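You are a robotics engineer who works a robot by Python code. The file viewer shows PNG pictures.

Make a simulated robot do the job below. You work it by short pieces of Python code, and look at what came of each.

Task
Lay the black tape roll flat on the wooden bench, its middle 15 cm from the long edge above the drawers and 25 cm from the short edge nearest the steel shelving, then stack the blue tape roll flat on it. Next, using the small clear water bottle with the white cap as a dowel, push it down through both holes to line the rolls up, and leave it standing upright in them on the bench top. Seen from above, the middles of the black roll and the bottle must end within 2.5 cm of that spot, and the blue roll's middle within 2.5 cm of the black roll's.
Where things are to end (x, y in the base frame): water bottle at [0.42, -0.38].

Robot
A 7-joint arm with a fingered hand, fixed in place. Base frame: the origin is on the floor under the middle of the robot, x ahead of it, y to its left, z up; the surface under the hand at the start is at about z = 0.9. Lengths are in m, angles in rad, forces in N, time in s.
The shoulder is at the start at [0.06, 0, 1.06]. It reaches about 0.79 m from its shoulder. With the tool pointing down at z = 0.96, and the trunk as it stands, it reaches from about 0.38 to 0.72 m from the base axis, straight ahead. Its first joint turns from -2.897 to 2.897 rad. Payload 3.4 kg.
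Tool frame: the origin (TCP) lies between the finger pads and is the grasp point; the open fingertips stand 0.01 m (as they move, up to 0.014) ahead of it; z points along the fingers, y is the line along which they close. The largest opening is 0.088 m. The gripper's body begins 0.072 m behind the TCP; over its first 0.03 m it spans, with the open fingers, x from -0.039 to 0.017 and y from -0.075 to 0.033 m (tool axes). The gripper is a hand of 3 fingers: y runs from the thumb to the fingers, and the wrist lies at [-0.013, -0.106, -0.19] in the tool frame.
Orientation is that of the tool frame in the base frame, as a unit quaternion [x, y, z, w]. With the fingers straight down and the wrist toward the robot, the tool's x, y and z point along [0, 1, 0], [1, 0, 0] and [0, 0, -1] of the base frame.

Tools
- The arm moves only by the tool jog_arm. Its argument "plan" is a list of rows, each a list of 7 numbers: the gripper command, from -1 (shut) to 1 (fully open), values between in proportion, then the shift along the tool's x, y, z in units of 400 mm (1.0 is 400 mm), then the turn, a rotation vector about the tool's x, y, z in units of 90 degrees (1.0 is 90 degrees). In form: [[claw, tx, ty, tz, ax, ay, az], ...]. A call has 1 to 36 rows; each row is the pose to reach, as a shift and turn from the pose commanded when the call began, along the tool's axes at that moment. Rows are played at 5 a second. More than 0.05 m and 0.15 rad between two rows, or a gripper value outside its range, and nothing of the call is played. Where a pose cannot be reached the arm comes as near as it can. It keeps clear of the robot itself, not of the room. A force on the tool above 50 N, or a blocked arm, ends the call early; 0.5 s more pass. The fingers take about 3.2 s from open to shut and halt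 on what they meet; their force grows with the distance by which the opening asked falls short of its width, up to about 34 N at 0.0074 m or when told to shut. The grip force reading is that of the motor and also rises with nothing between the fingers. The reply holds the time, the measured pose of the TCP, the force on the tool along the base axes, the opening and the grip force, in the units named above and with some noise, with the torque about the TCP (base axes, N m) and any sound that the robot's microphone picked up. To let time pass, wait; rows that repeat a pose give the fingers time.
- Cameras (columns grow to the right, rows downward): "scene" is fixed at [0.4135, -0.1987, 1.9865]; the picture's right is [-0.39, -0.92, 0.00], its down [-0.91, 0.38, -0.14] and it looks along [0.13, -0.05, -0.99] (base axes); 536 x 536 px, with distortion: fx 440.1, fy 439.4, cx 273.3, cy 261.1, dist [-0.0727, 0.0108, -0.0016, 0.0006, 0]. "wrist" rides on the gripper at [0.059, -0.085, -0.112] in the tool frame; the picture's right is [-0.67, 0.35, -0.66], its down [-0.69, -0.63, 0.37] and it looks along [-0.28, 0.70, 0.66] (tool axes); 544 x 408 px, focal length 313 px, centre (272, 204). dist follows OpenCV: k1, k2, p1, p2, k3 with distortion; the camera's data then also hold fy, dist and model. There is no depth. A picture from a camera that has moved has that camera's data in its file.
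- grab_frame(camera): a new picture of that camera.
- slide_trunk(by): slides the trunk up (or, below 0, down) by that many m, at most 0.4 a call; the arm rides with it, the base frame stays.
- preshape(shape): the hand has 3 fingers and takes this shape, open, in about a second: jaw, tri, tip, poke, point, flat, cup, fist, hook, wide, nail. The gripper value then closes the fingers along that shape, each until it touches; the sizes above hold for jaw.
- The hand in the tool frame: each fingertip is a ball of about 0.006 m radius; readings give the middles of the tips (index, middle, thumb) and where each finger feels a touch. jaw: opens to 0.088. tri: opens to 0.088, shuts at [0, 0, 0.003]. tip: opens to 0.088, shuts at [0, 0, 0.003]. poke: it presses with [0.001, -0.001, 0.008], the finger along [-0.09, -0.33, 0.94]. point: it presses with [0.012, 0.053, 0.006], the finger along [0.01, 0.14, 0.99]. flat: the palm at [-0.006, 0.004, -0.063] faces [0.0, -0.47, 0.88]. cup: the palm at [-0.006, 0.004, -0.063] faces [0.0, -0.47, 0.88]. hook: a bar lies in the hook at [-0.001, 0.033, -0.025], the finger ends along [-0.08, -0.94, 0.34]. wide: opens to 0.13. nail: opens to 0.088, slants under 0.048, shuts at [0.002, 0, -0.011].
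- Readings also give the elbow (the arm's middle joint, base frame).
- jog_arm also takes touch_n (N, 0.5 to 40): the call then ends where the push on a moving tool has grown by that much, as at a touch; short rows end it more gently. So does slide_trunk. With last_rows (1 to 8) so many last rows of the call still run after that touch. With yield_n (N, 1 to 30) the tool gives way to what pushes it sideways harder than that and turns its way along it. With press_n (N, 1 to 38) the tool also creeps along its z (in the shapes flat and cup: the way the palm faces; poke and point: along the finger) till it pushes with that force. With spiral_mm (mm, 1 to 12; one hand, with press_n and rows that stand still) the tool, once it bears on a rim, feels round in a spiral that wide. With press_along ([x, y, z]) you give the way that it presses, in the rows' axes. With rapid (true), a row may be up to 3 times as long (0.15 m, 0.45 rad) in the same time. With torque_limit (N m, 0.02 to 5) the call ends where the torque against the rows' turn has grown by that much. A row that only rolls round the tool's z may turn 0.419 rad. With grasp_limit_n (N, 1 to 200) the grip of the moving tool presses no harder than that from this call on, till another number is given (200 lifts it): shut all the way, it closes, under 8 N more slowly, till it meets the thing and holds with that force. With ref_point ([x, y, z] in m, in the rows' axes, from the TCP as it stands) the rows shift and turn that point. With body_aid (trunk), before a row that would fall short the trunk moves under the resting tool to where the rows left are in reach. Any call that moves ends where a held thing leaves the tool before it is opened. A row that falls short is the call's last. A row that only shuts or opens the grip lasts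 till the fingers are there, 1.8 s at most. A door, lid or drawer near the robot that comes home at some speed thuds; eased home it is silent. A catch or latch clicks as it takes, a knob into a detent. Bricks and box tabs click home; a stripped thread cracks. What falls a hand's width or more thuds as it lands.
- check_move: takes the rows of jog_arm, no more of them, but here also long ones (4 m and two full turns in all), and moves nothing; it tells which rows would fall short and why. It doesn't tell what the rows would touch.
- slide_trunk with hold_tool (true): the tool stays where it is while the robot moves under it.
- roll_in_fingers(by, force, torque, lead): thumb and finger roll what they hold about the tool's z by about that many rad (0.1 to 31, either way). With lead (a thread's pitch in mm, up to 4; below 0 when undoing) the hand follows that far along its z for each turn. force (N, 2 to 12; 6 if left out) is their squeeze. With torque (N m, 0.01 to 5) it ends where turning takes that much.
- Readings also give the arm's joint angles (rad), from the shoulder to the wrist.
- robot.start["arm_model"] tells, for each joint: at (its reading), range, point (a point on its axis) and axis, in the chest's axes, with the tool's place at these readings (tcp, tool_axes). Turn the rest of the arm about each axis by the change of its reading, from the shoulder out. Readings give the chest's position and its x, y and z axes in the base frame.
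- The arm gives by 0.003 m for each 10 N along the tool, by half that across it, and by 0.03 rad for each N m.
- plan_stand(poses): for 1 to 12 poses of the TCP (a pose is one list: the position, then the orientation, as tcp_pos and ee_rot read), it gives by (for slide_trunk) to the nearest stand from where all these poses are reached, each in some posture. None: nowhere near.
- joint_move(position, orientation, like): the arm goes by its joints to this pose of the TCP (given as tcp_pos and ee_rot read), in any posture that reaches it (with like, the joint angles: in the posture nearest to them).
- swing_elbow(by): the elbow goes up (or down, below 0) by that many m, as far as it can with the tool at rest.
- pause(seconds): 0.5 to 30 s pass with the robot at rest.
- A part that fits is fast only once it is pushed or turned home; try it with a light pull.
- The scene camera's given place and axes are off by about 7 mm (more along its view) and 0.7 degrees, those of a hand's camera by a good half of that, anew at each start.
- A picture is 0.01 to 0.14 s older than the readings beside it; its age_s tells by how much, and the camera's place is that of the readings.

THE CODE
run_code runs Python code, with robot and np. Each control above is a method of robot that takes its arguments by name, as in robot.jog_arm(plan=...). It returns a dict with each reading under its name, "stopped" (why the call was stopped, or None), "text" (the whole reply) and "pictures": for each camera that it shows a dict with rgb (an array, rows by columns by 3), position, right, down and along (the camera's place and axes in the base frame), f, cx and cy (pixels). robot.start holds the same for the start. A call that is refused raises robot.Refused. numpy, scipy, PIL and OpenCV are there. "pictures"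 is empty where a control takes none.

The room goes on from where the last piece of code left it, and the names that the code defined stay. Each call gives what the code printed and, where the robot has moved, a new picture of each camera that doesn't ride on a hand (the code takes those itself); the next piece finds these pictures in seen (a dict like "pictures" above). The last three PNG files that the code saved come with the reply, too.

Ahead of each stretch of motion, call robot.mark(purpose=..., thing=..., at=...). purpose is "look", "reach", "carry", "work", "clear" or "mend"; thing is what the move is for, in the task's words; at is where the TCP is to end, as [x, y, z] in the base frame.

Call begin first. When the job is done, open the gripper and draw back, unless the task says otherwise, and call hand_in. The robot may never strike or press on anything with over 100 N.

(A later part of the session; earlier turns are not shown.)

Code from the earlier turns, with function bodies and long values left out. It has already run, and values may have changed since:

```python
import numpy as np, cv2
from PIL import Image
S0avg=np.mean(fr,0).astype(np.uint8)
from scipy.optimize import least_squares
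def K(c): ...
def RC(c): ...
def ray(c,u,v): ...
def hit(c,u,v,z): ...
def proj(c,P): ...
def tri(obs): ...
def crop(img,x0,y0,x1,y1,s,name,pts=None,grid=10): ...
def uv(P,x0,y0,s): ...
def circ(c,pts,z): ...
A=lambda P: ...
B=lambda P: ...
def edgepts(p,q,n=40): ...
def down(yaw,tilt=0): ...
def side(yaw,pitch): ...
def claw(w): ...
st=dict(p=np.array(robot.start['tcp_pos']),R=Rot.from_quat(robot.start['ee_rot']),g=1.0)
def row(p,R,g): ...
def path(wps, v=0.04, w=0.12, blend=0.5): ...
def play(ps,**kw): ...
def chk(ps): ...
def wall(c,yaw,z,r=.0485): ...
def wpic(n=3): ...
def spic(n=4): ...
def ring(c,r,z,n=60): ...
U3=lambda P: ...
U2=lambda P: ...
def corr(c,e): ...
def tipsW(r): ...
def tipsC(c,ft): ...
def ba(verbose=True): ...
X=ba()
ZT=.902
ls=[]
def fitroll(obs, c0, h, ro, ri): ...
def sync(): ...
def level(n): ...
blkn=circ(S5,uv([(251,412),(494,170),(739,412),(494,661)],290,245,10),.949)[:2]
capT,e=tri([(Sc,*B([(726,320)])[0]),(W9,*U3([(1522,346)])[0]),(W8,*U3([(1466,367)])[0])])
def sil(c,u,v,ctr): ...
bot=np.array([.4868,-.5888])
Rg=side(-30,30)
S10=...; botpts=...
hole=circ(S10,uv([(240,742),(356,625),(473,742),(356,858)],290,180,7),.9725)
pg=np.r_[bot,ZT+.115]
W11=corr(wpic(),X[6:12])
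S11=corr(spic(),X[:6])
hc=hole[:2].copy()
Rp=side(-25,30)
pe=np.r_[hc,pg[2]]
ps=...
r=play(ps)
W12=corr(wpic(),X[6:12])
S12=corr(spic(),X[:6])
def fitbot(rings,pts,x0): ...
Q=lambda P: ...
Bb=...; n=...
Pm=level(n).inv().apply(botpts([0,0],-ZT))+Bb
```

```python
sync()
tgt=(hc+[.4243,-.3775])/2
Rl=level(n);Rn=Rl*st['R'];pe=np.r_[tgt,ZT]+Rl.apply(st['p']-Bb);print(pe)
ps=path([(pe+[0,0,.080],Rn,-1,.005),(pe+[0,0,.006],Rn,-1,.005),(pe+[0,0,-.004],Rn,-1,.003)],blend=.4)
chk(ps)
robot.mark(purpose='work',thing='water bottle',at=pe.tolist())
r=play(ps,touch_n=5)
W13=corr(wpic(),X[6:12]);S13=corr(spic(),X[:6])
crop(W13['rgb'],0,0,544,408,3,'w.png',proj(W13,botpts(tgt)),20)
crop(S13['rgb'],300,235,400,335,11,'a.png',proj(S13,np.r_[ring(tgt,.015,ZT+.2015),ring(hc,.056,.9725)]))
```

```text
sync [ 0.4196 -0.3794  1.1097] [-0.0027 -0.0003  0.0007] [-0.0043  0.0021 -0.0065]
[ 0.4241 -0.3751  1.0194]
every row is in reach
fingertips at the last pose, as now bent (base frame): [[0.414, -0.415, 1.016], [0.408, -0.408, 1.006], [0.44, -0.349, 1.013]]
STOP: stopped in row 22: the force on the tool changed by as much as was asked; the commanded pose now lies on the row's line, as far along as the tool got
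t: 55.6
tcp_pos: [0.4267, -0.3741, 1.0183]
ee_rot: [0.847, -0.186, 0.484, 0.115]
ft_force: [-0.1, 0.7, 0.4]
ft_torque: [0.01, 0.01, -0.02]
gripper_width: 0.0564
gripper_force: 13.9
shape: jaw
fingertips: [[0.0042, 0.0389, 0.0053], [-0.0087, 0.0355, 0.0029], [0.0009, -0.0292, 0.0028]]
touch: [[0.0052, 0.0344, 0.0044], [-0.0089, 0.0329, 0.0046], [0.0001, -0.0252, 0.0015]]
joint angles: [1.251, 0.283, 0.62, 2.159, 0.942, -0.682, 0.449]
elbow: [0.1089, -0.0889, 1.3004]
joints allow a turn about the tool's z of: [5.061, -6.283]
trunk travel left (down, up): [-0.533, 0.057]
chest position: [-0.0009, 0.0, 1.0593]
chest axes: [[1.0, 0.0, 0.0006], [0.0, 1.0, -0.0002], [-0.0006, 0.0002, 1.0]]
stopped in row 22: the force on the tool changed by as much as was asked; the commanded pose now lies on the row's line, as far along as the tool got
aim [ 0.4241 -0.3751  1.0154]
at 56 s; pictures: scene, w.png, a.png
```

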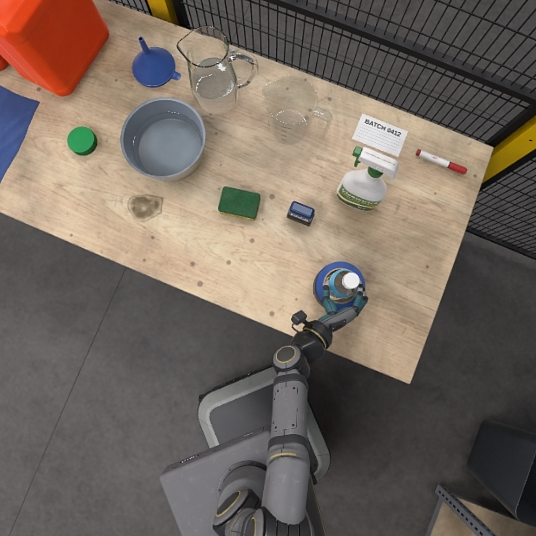

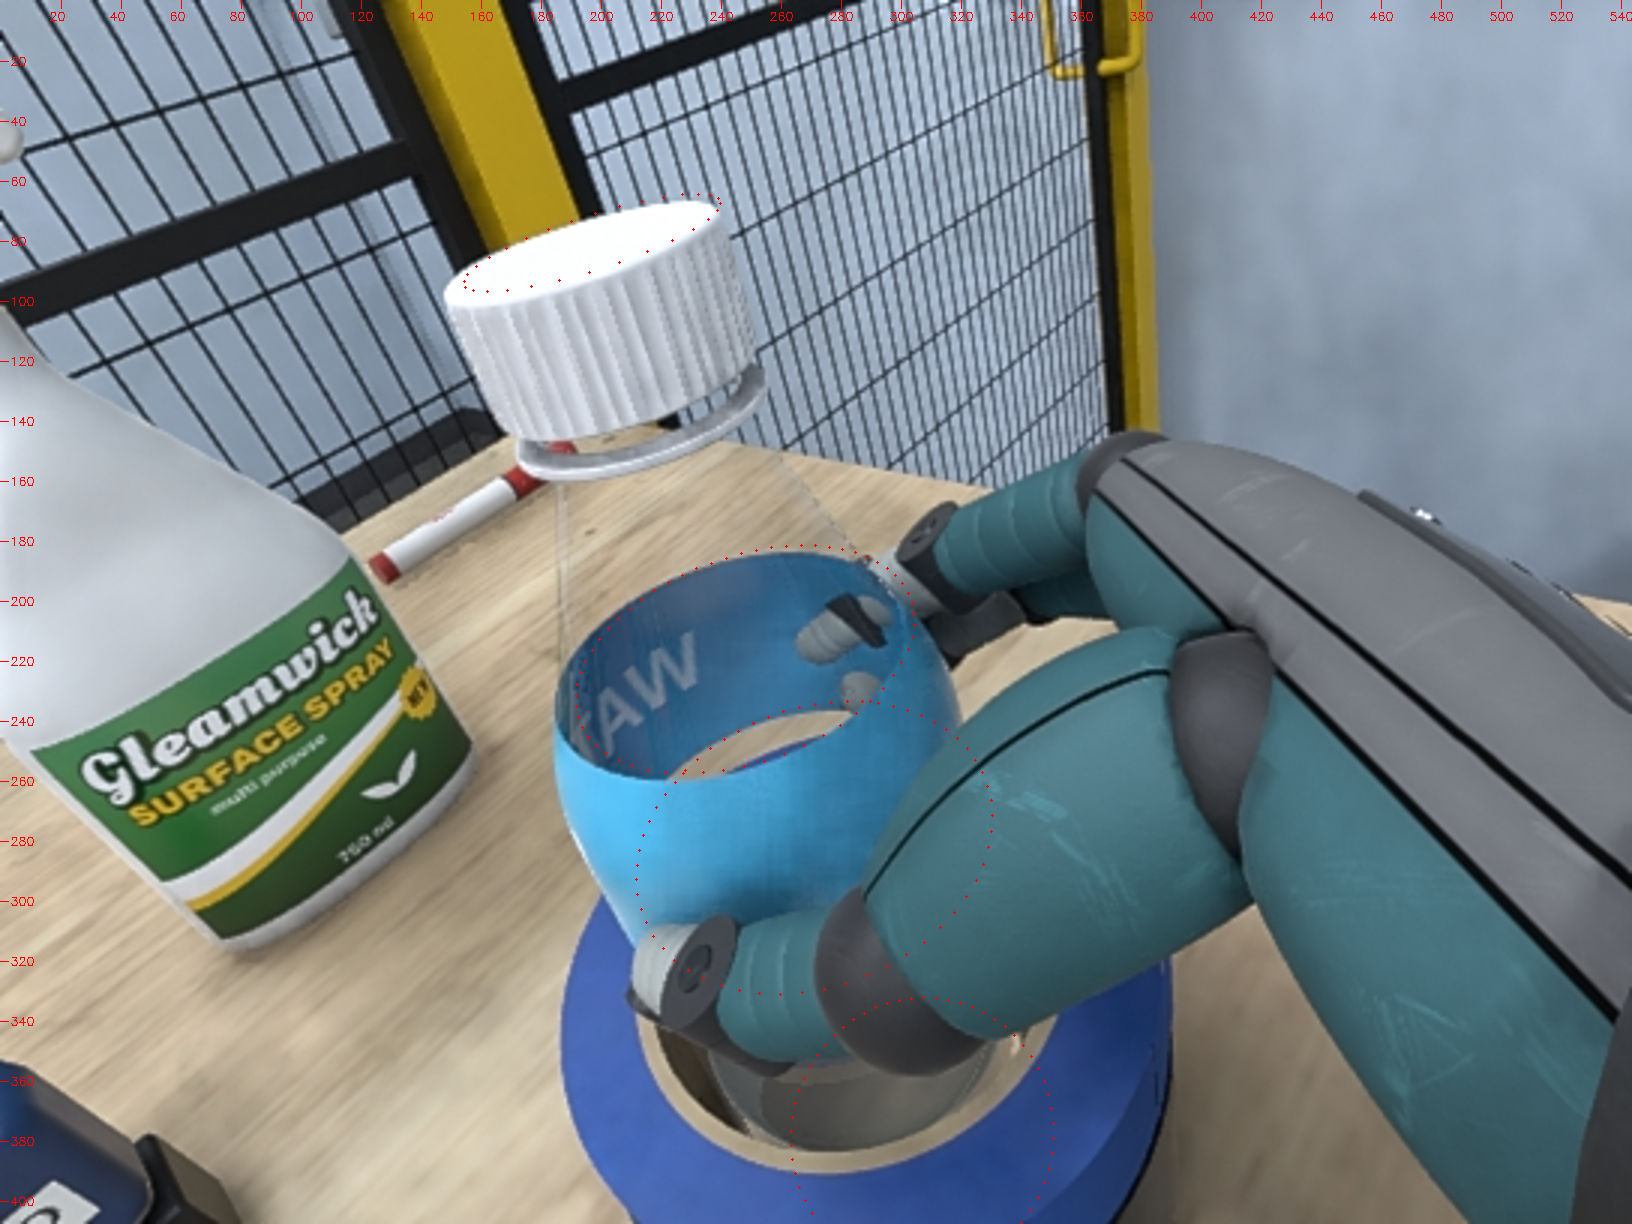

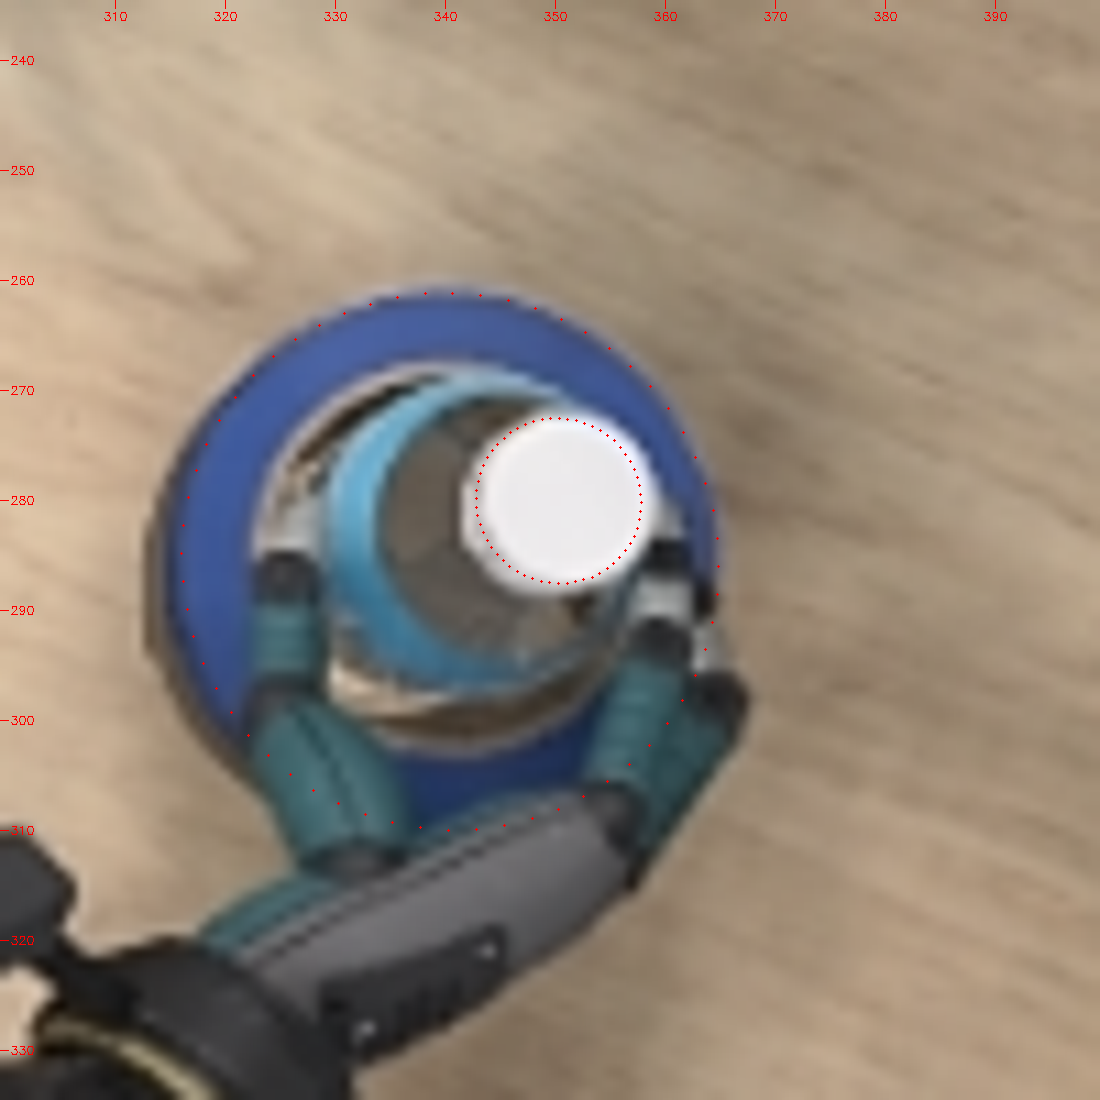

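```python
Rn=st['R'];p0=st['p'].copy();pb=p0-Rn.apply([0,0,.13])+[0,-.01,.01]
st['g']=1.
ps=path([(p0+Rn.apply([0,.003,-.05]),Rn,1,.016),(pb,Rn,1,.028)],blend=.6)
t=robot.check_move(plan=[row(*x) for x in ps])['text'];print(t)
robot.mark(purpose='clear',thing='water bottle',at=pb.tolist())
r=play([(p0,Rn,1)])
if r['gripper_width']>.078 and t.startswith('every'): r=play(ps)
W14=corr(wpic(),X[6:12]);S14=corr(spic(8),X[:6])
crop(W14['rgb'],0,0,544,408,3,'w.png',proj(W14,np.r_[botpts(tgt),ring(hc,.056,.9725)]),20)
crop(S14['rgb'],300,235,400,335,11,'a.png',proj(S14,np.r_[ring(tgt,.015,ZT+.2015),ring(hc,.056,.9725)]))
Image.fromarray(np.hstack([S0avg[:400],S14['rgb'][:400]])).resize((1608,600),Image.LANCZOS).save('b.png')
```

```text
every row is in reach
fingertips at the last pose, as now bent (base frame): [[0.314, -0.375, 1.095], [0.307, -0.369, 1.085], [0.34, -0.312, 1.092]]
STOP: None
t: 57.1
tcp_pos: [0.4267, -0.3745, 1.0181]
ee_rot: [0.847, -0.186, 0.484, 0.116]
ft_force: [1.1, 0.4, 0.2]
mean force: [-0.03, 0.51, 0.49]
ft_torque: [-0.02, -0.03, 0.04]
gripper_width: 0.0869
gripper_force: 0.1
shape: jaw
fingertips: [[0.0049, 0.0477, 0.0038], [-0.0093, 0.0502, 0.0043], [0.0, -0.0507, 0.001]]
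joint angles: [1.251, 0.284, 0.62, 2.159, 0.942, -0.682, 0.45]
elbow: [0.1089, -0.0889, 1.3004]
joints allow a turn about the tool's z of: [5.061, -6.283]
trunk travel left (down, up): [-0.533, 0.057]
chest position: [-0.0008, -0.0001, 1.0593]
chest axes: [[1.0, 0.0, 0.0005], [0.0, 1.0, -0.0001], [-0.0005, 0.0001, 1.0]]
aim [ 0.4267 -0.3741  1.0183]
STOP: None
t: 59.3
tcp_pos: [0.3257, -0.3363, 1.0943]
ee_rot: [0.847, -0.187, 0.484, 0.115]
ft_force: [-0.3, 0.5, 0.2]
ft_torque: [0.02, 0.02, -0.02]
gripper_width: 0.0862
gripper_force: 0.1
shape: jaw
fingertips: [[0.0056, 0.049, 0.0032], [-0.0093, 0.0502, 0.0043], [-0.0002, -0.0497, 0.0013]]
joint angles: [1.351, -0.37, 0.476, 2.47, 0.974, -0.206, 0.517]
elbow: [0.0616, 0.0673, 1.3107]
joints allow a turn about the tool's z of: [0.0, -0.349]
trunk travel left (down, up): [-0.533, 0.057]
chest position: [-0.001, 0.0002, 1.0593]
chest axes: [[1.0, 0.0, 0.0007], [0.0, 1.0, -0.0004], [-0.0007, 0.0004, 1.0]]
aim [ 0.3256 -0.3353  1.0939]
at 59 s; pictures: scene, w.png, a.png, b.png
```

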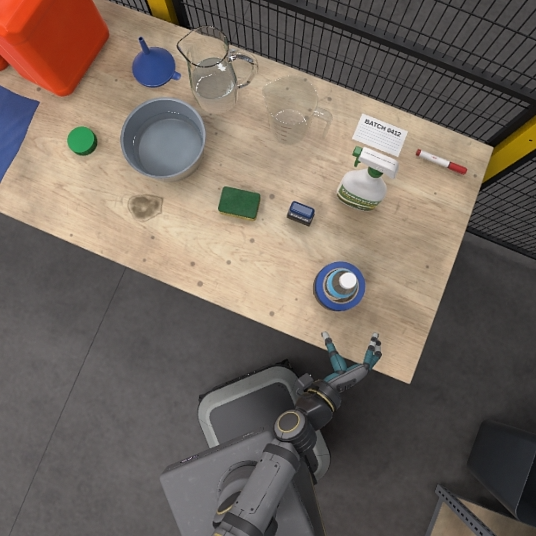

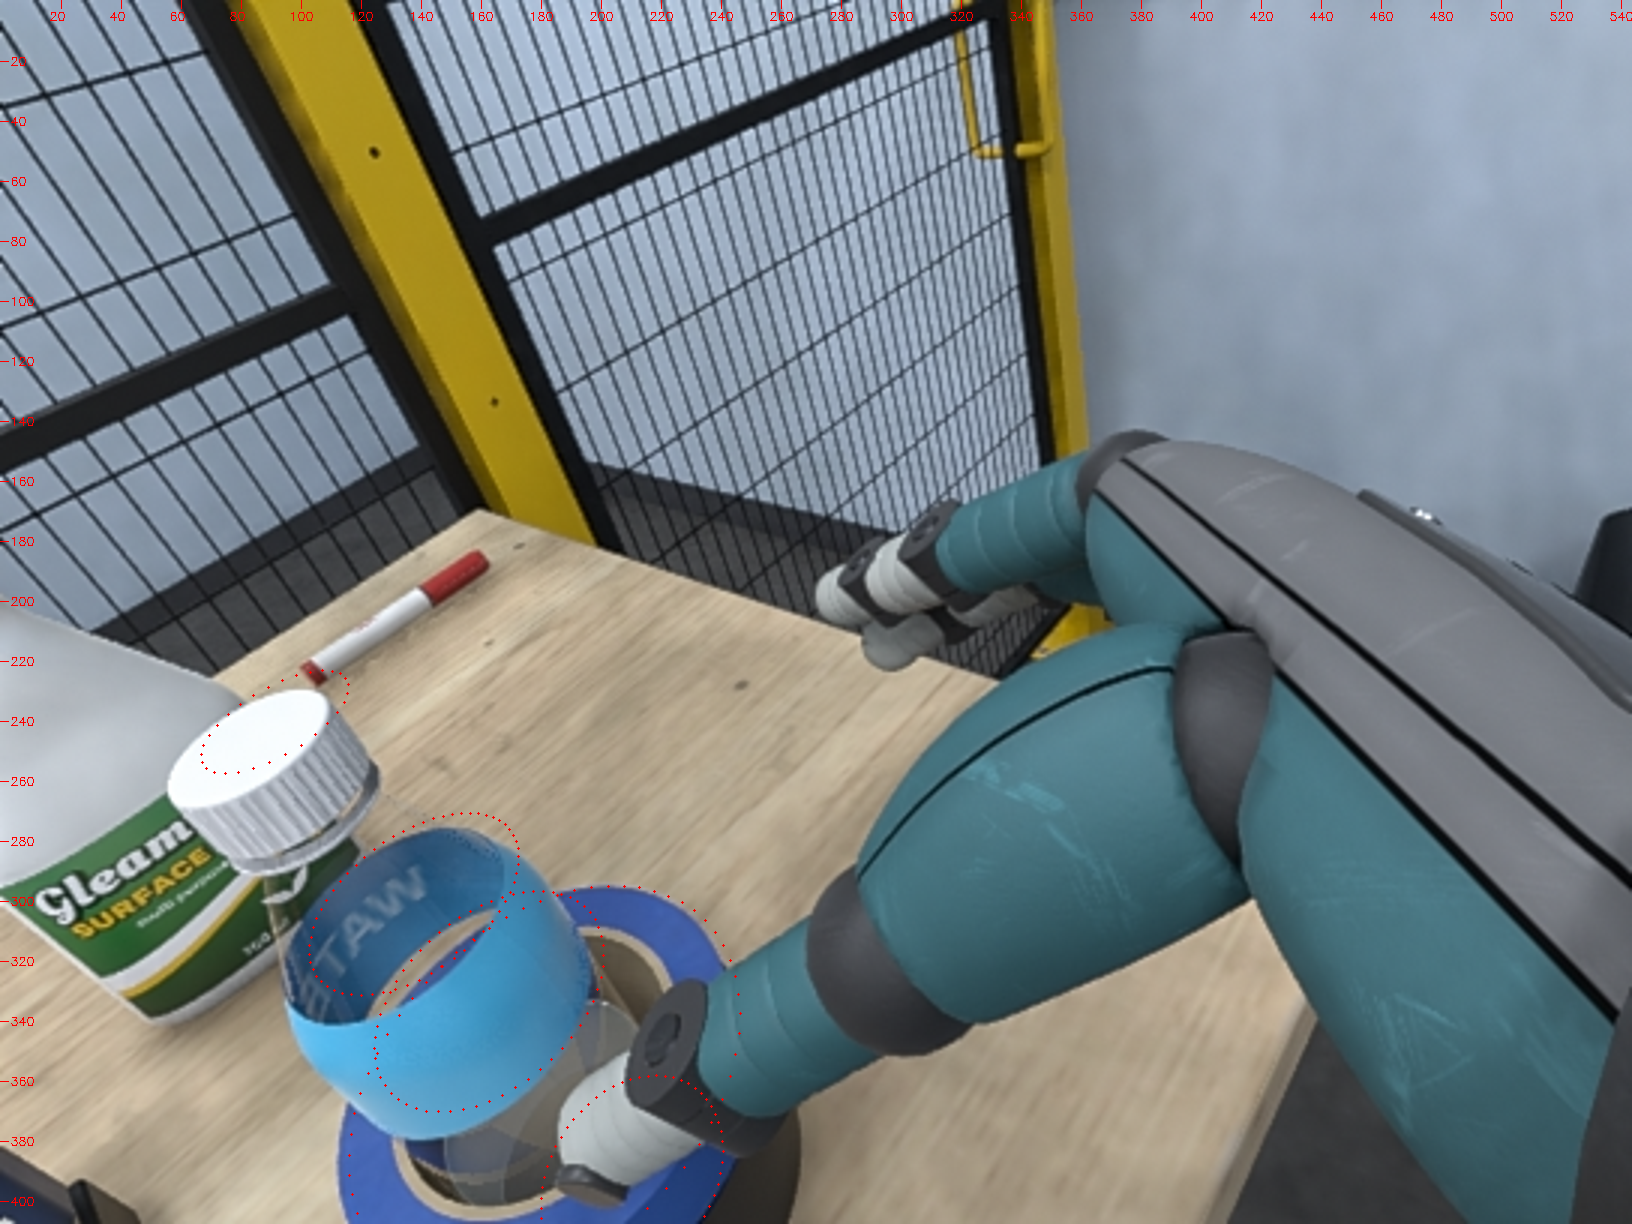

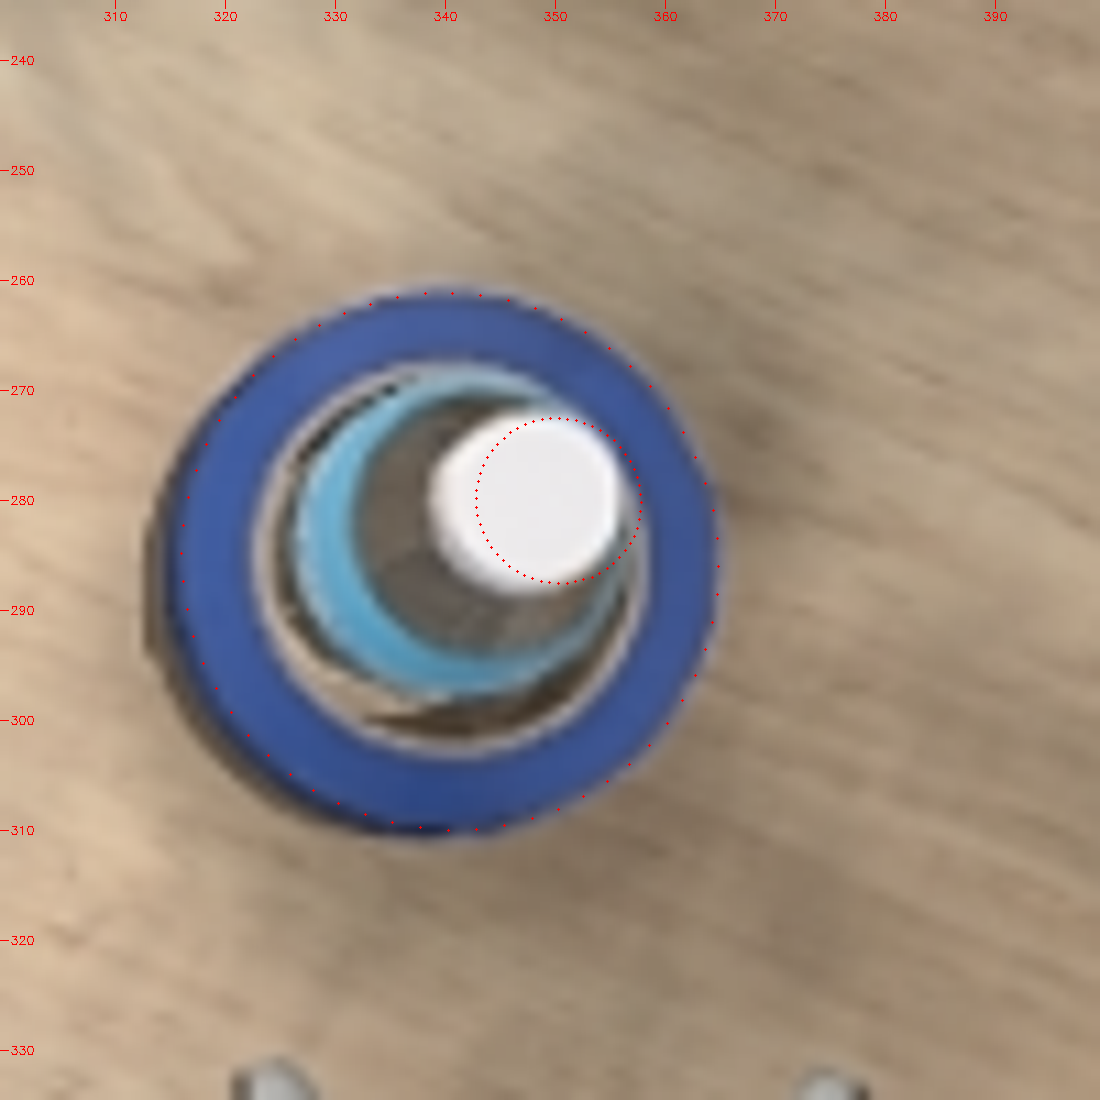

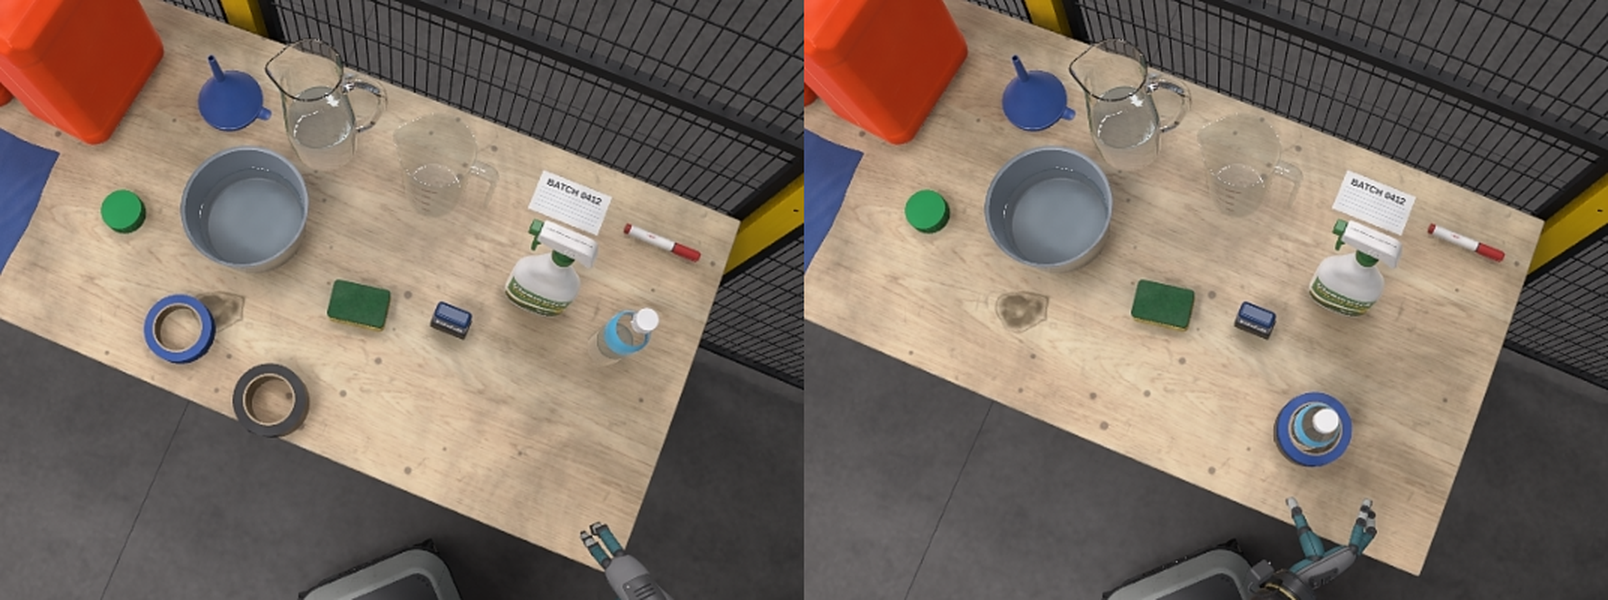

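```python
cT,e=tri([(S14,*Q([(534,497)])[0]),(W14,*U3([(250,748)])[0])]);print('cap',cT,e,'before z',capT[2])
lT,e=tri([(S14,*Q([(487,525)])[0]),(W14,*U3([(396,924)])[0])]);print('label',lT,e)
bl=circ(S14,Q([(175,560),(445,289),(720,560),(445,832)]),.9725)[:2]
for nme,q in (('bottle',cT[:2]),('black',blkn),('blue',bl)): print(nme,q,'from given',np.linalg.norm(q-[.42,-.38]).round(4),'edges',[round(float((q-m)@nn),4) for m,nn in ls])
```

```text
cap [ 0.4265 -0.3737  1.1021] [array([-0.6, -0.2]), array([ 1.9, -1.7])] before z 1.103666516909797
label [ 0.4262 -0.3741  1.0444] [array([-0.8, -0.3]), array([ 2.1, -2.3])]
bottle [ 0.4265 -0.3737] from given 0.009 edges [0.148, 0.2565]
black [ 0.4227 -0.3797] from given 0.0027 edges [0.1495, 0.2495]
blue [ 0.4226 -0.3787] from given 0.0029 edges [0.1487, 0.2503]
at 59 s; pictures: none, as the robot has not moved
```

Request:
hand_in()

```text
Handed in.
```

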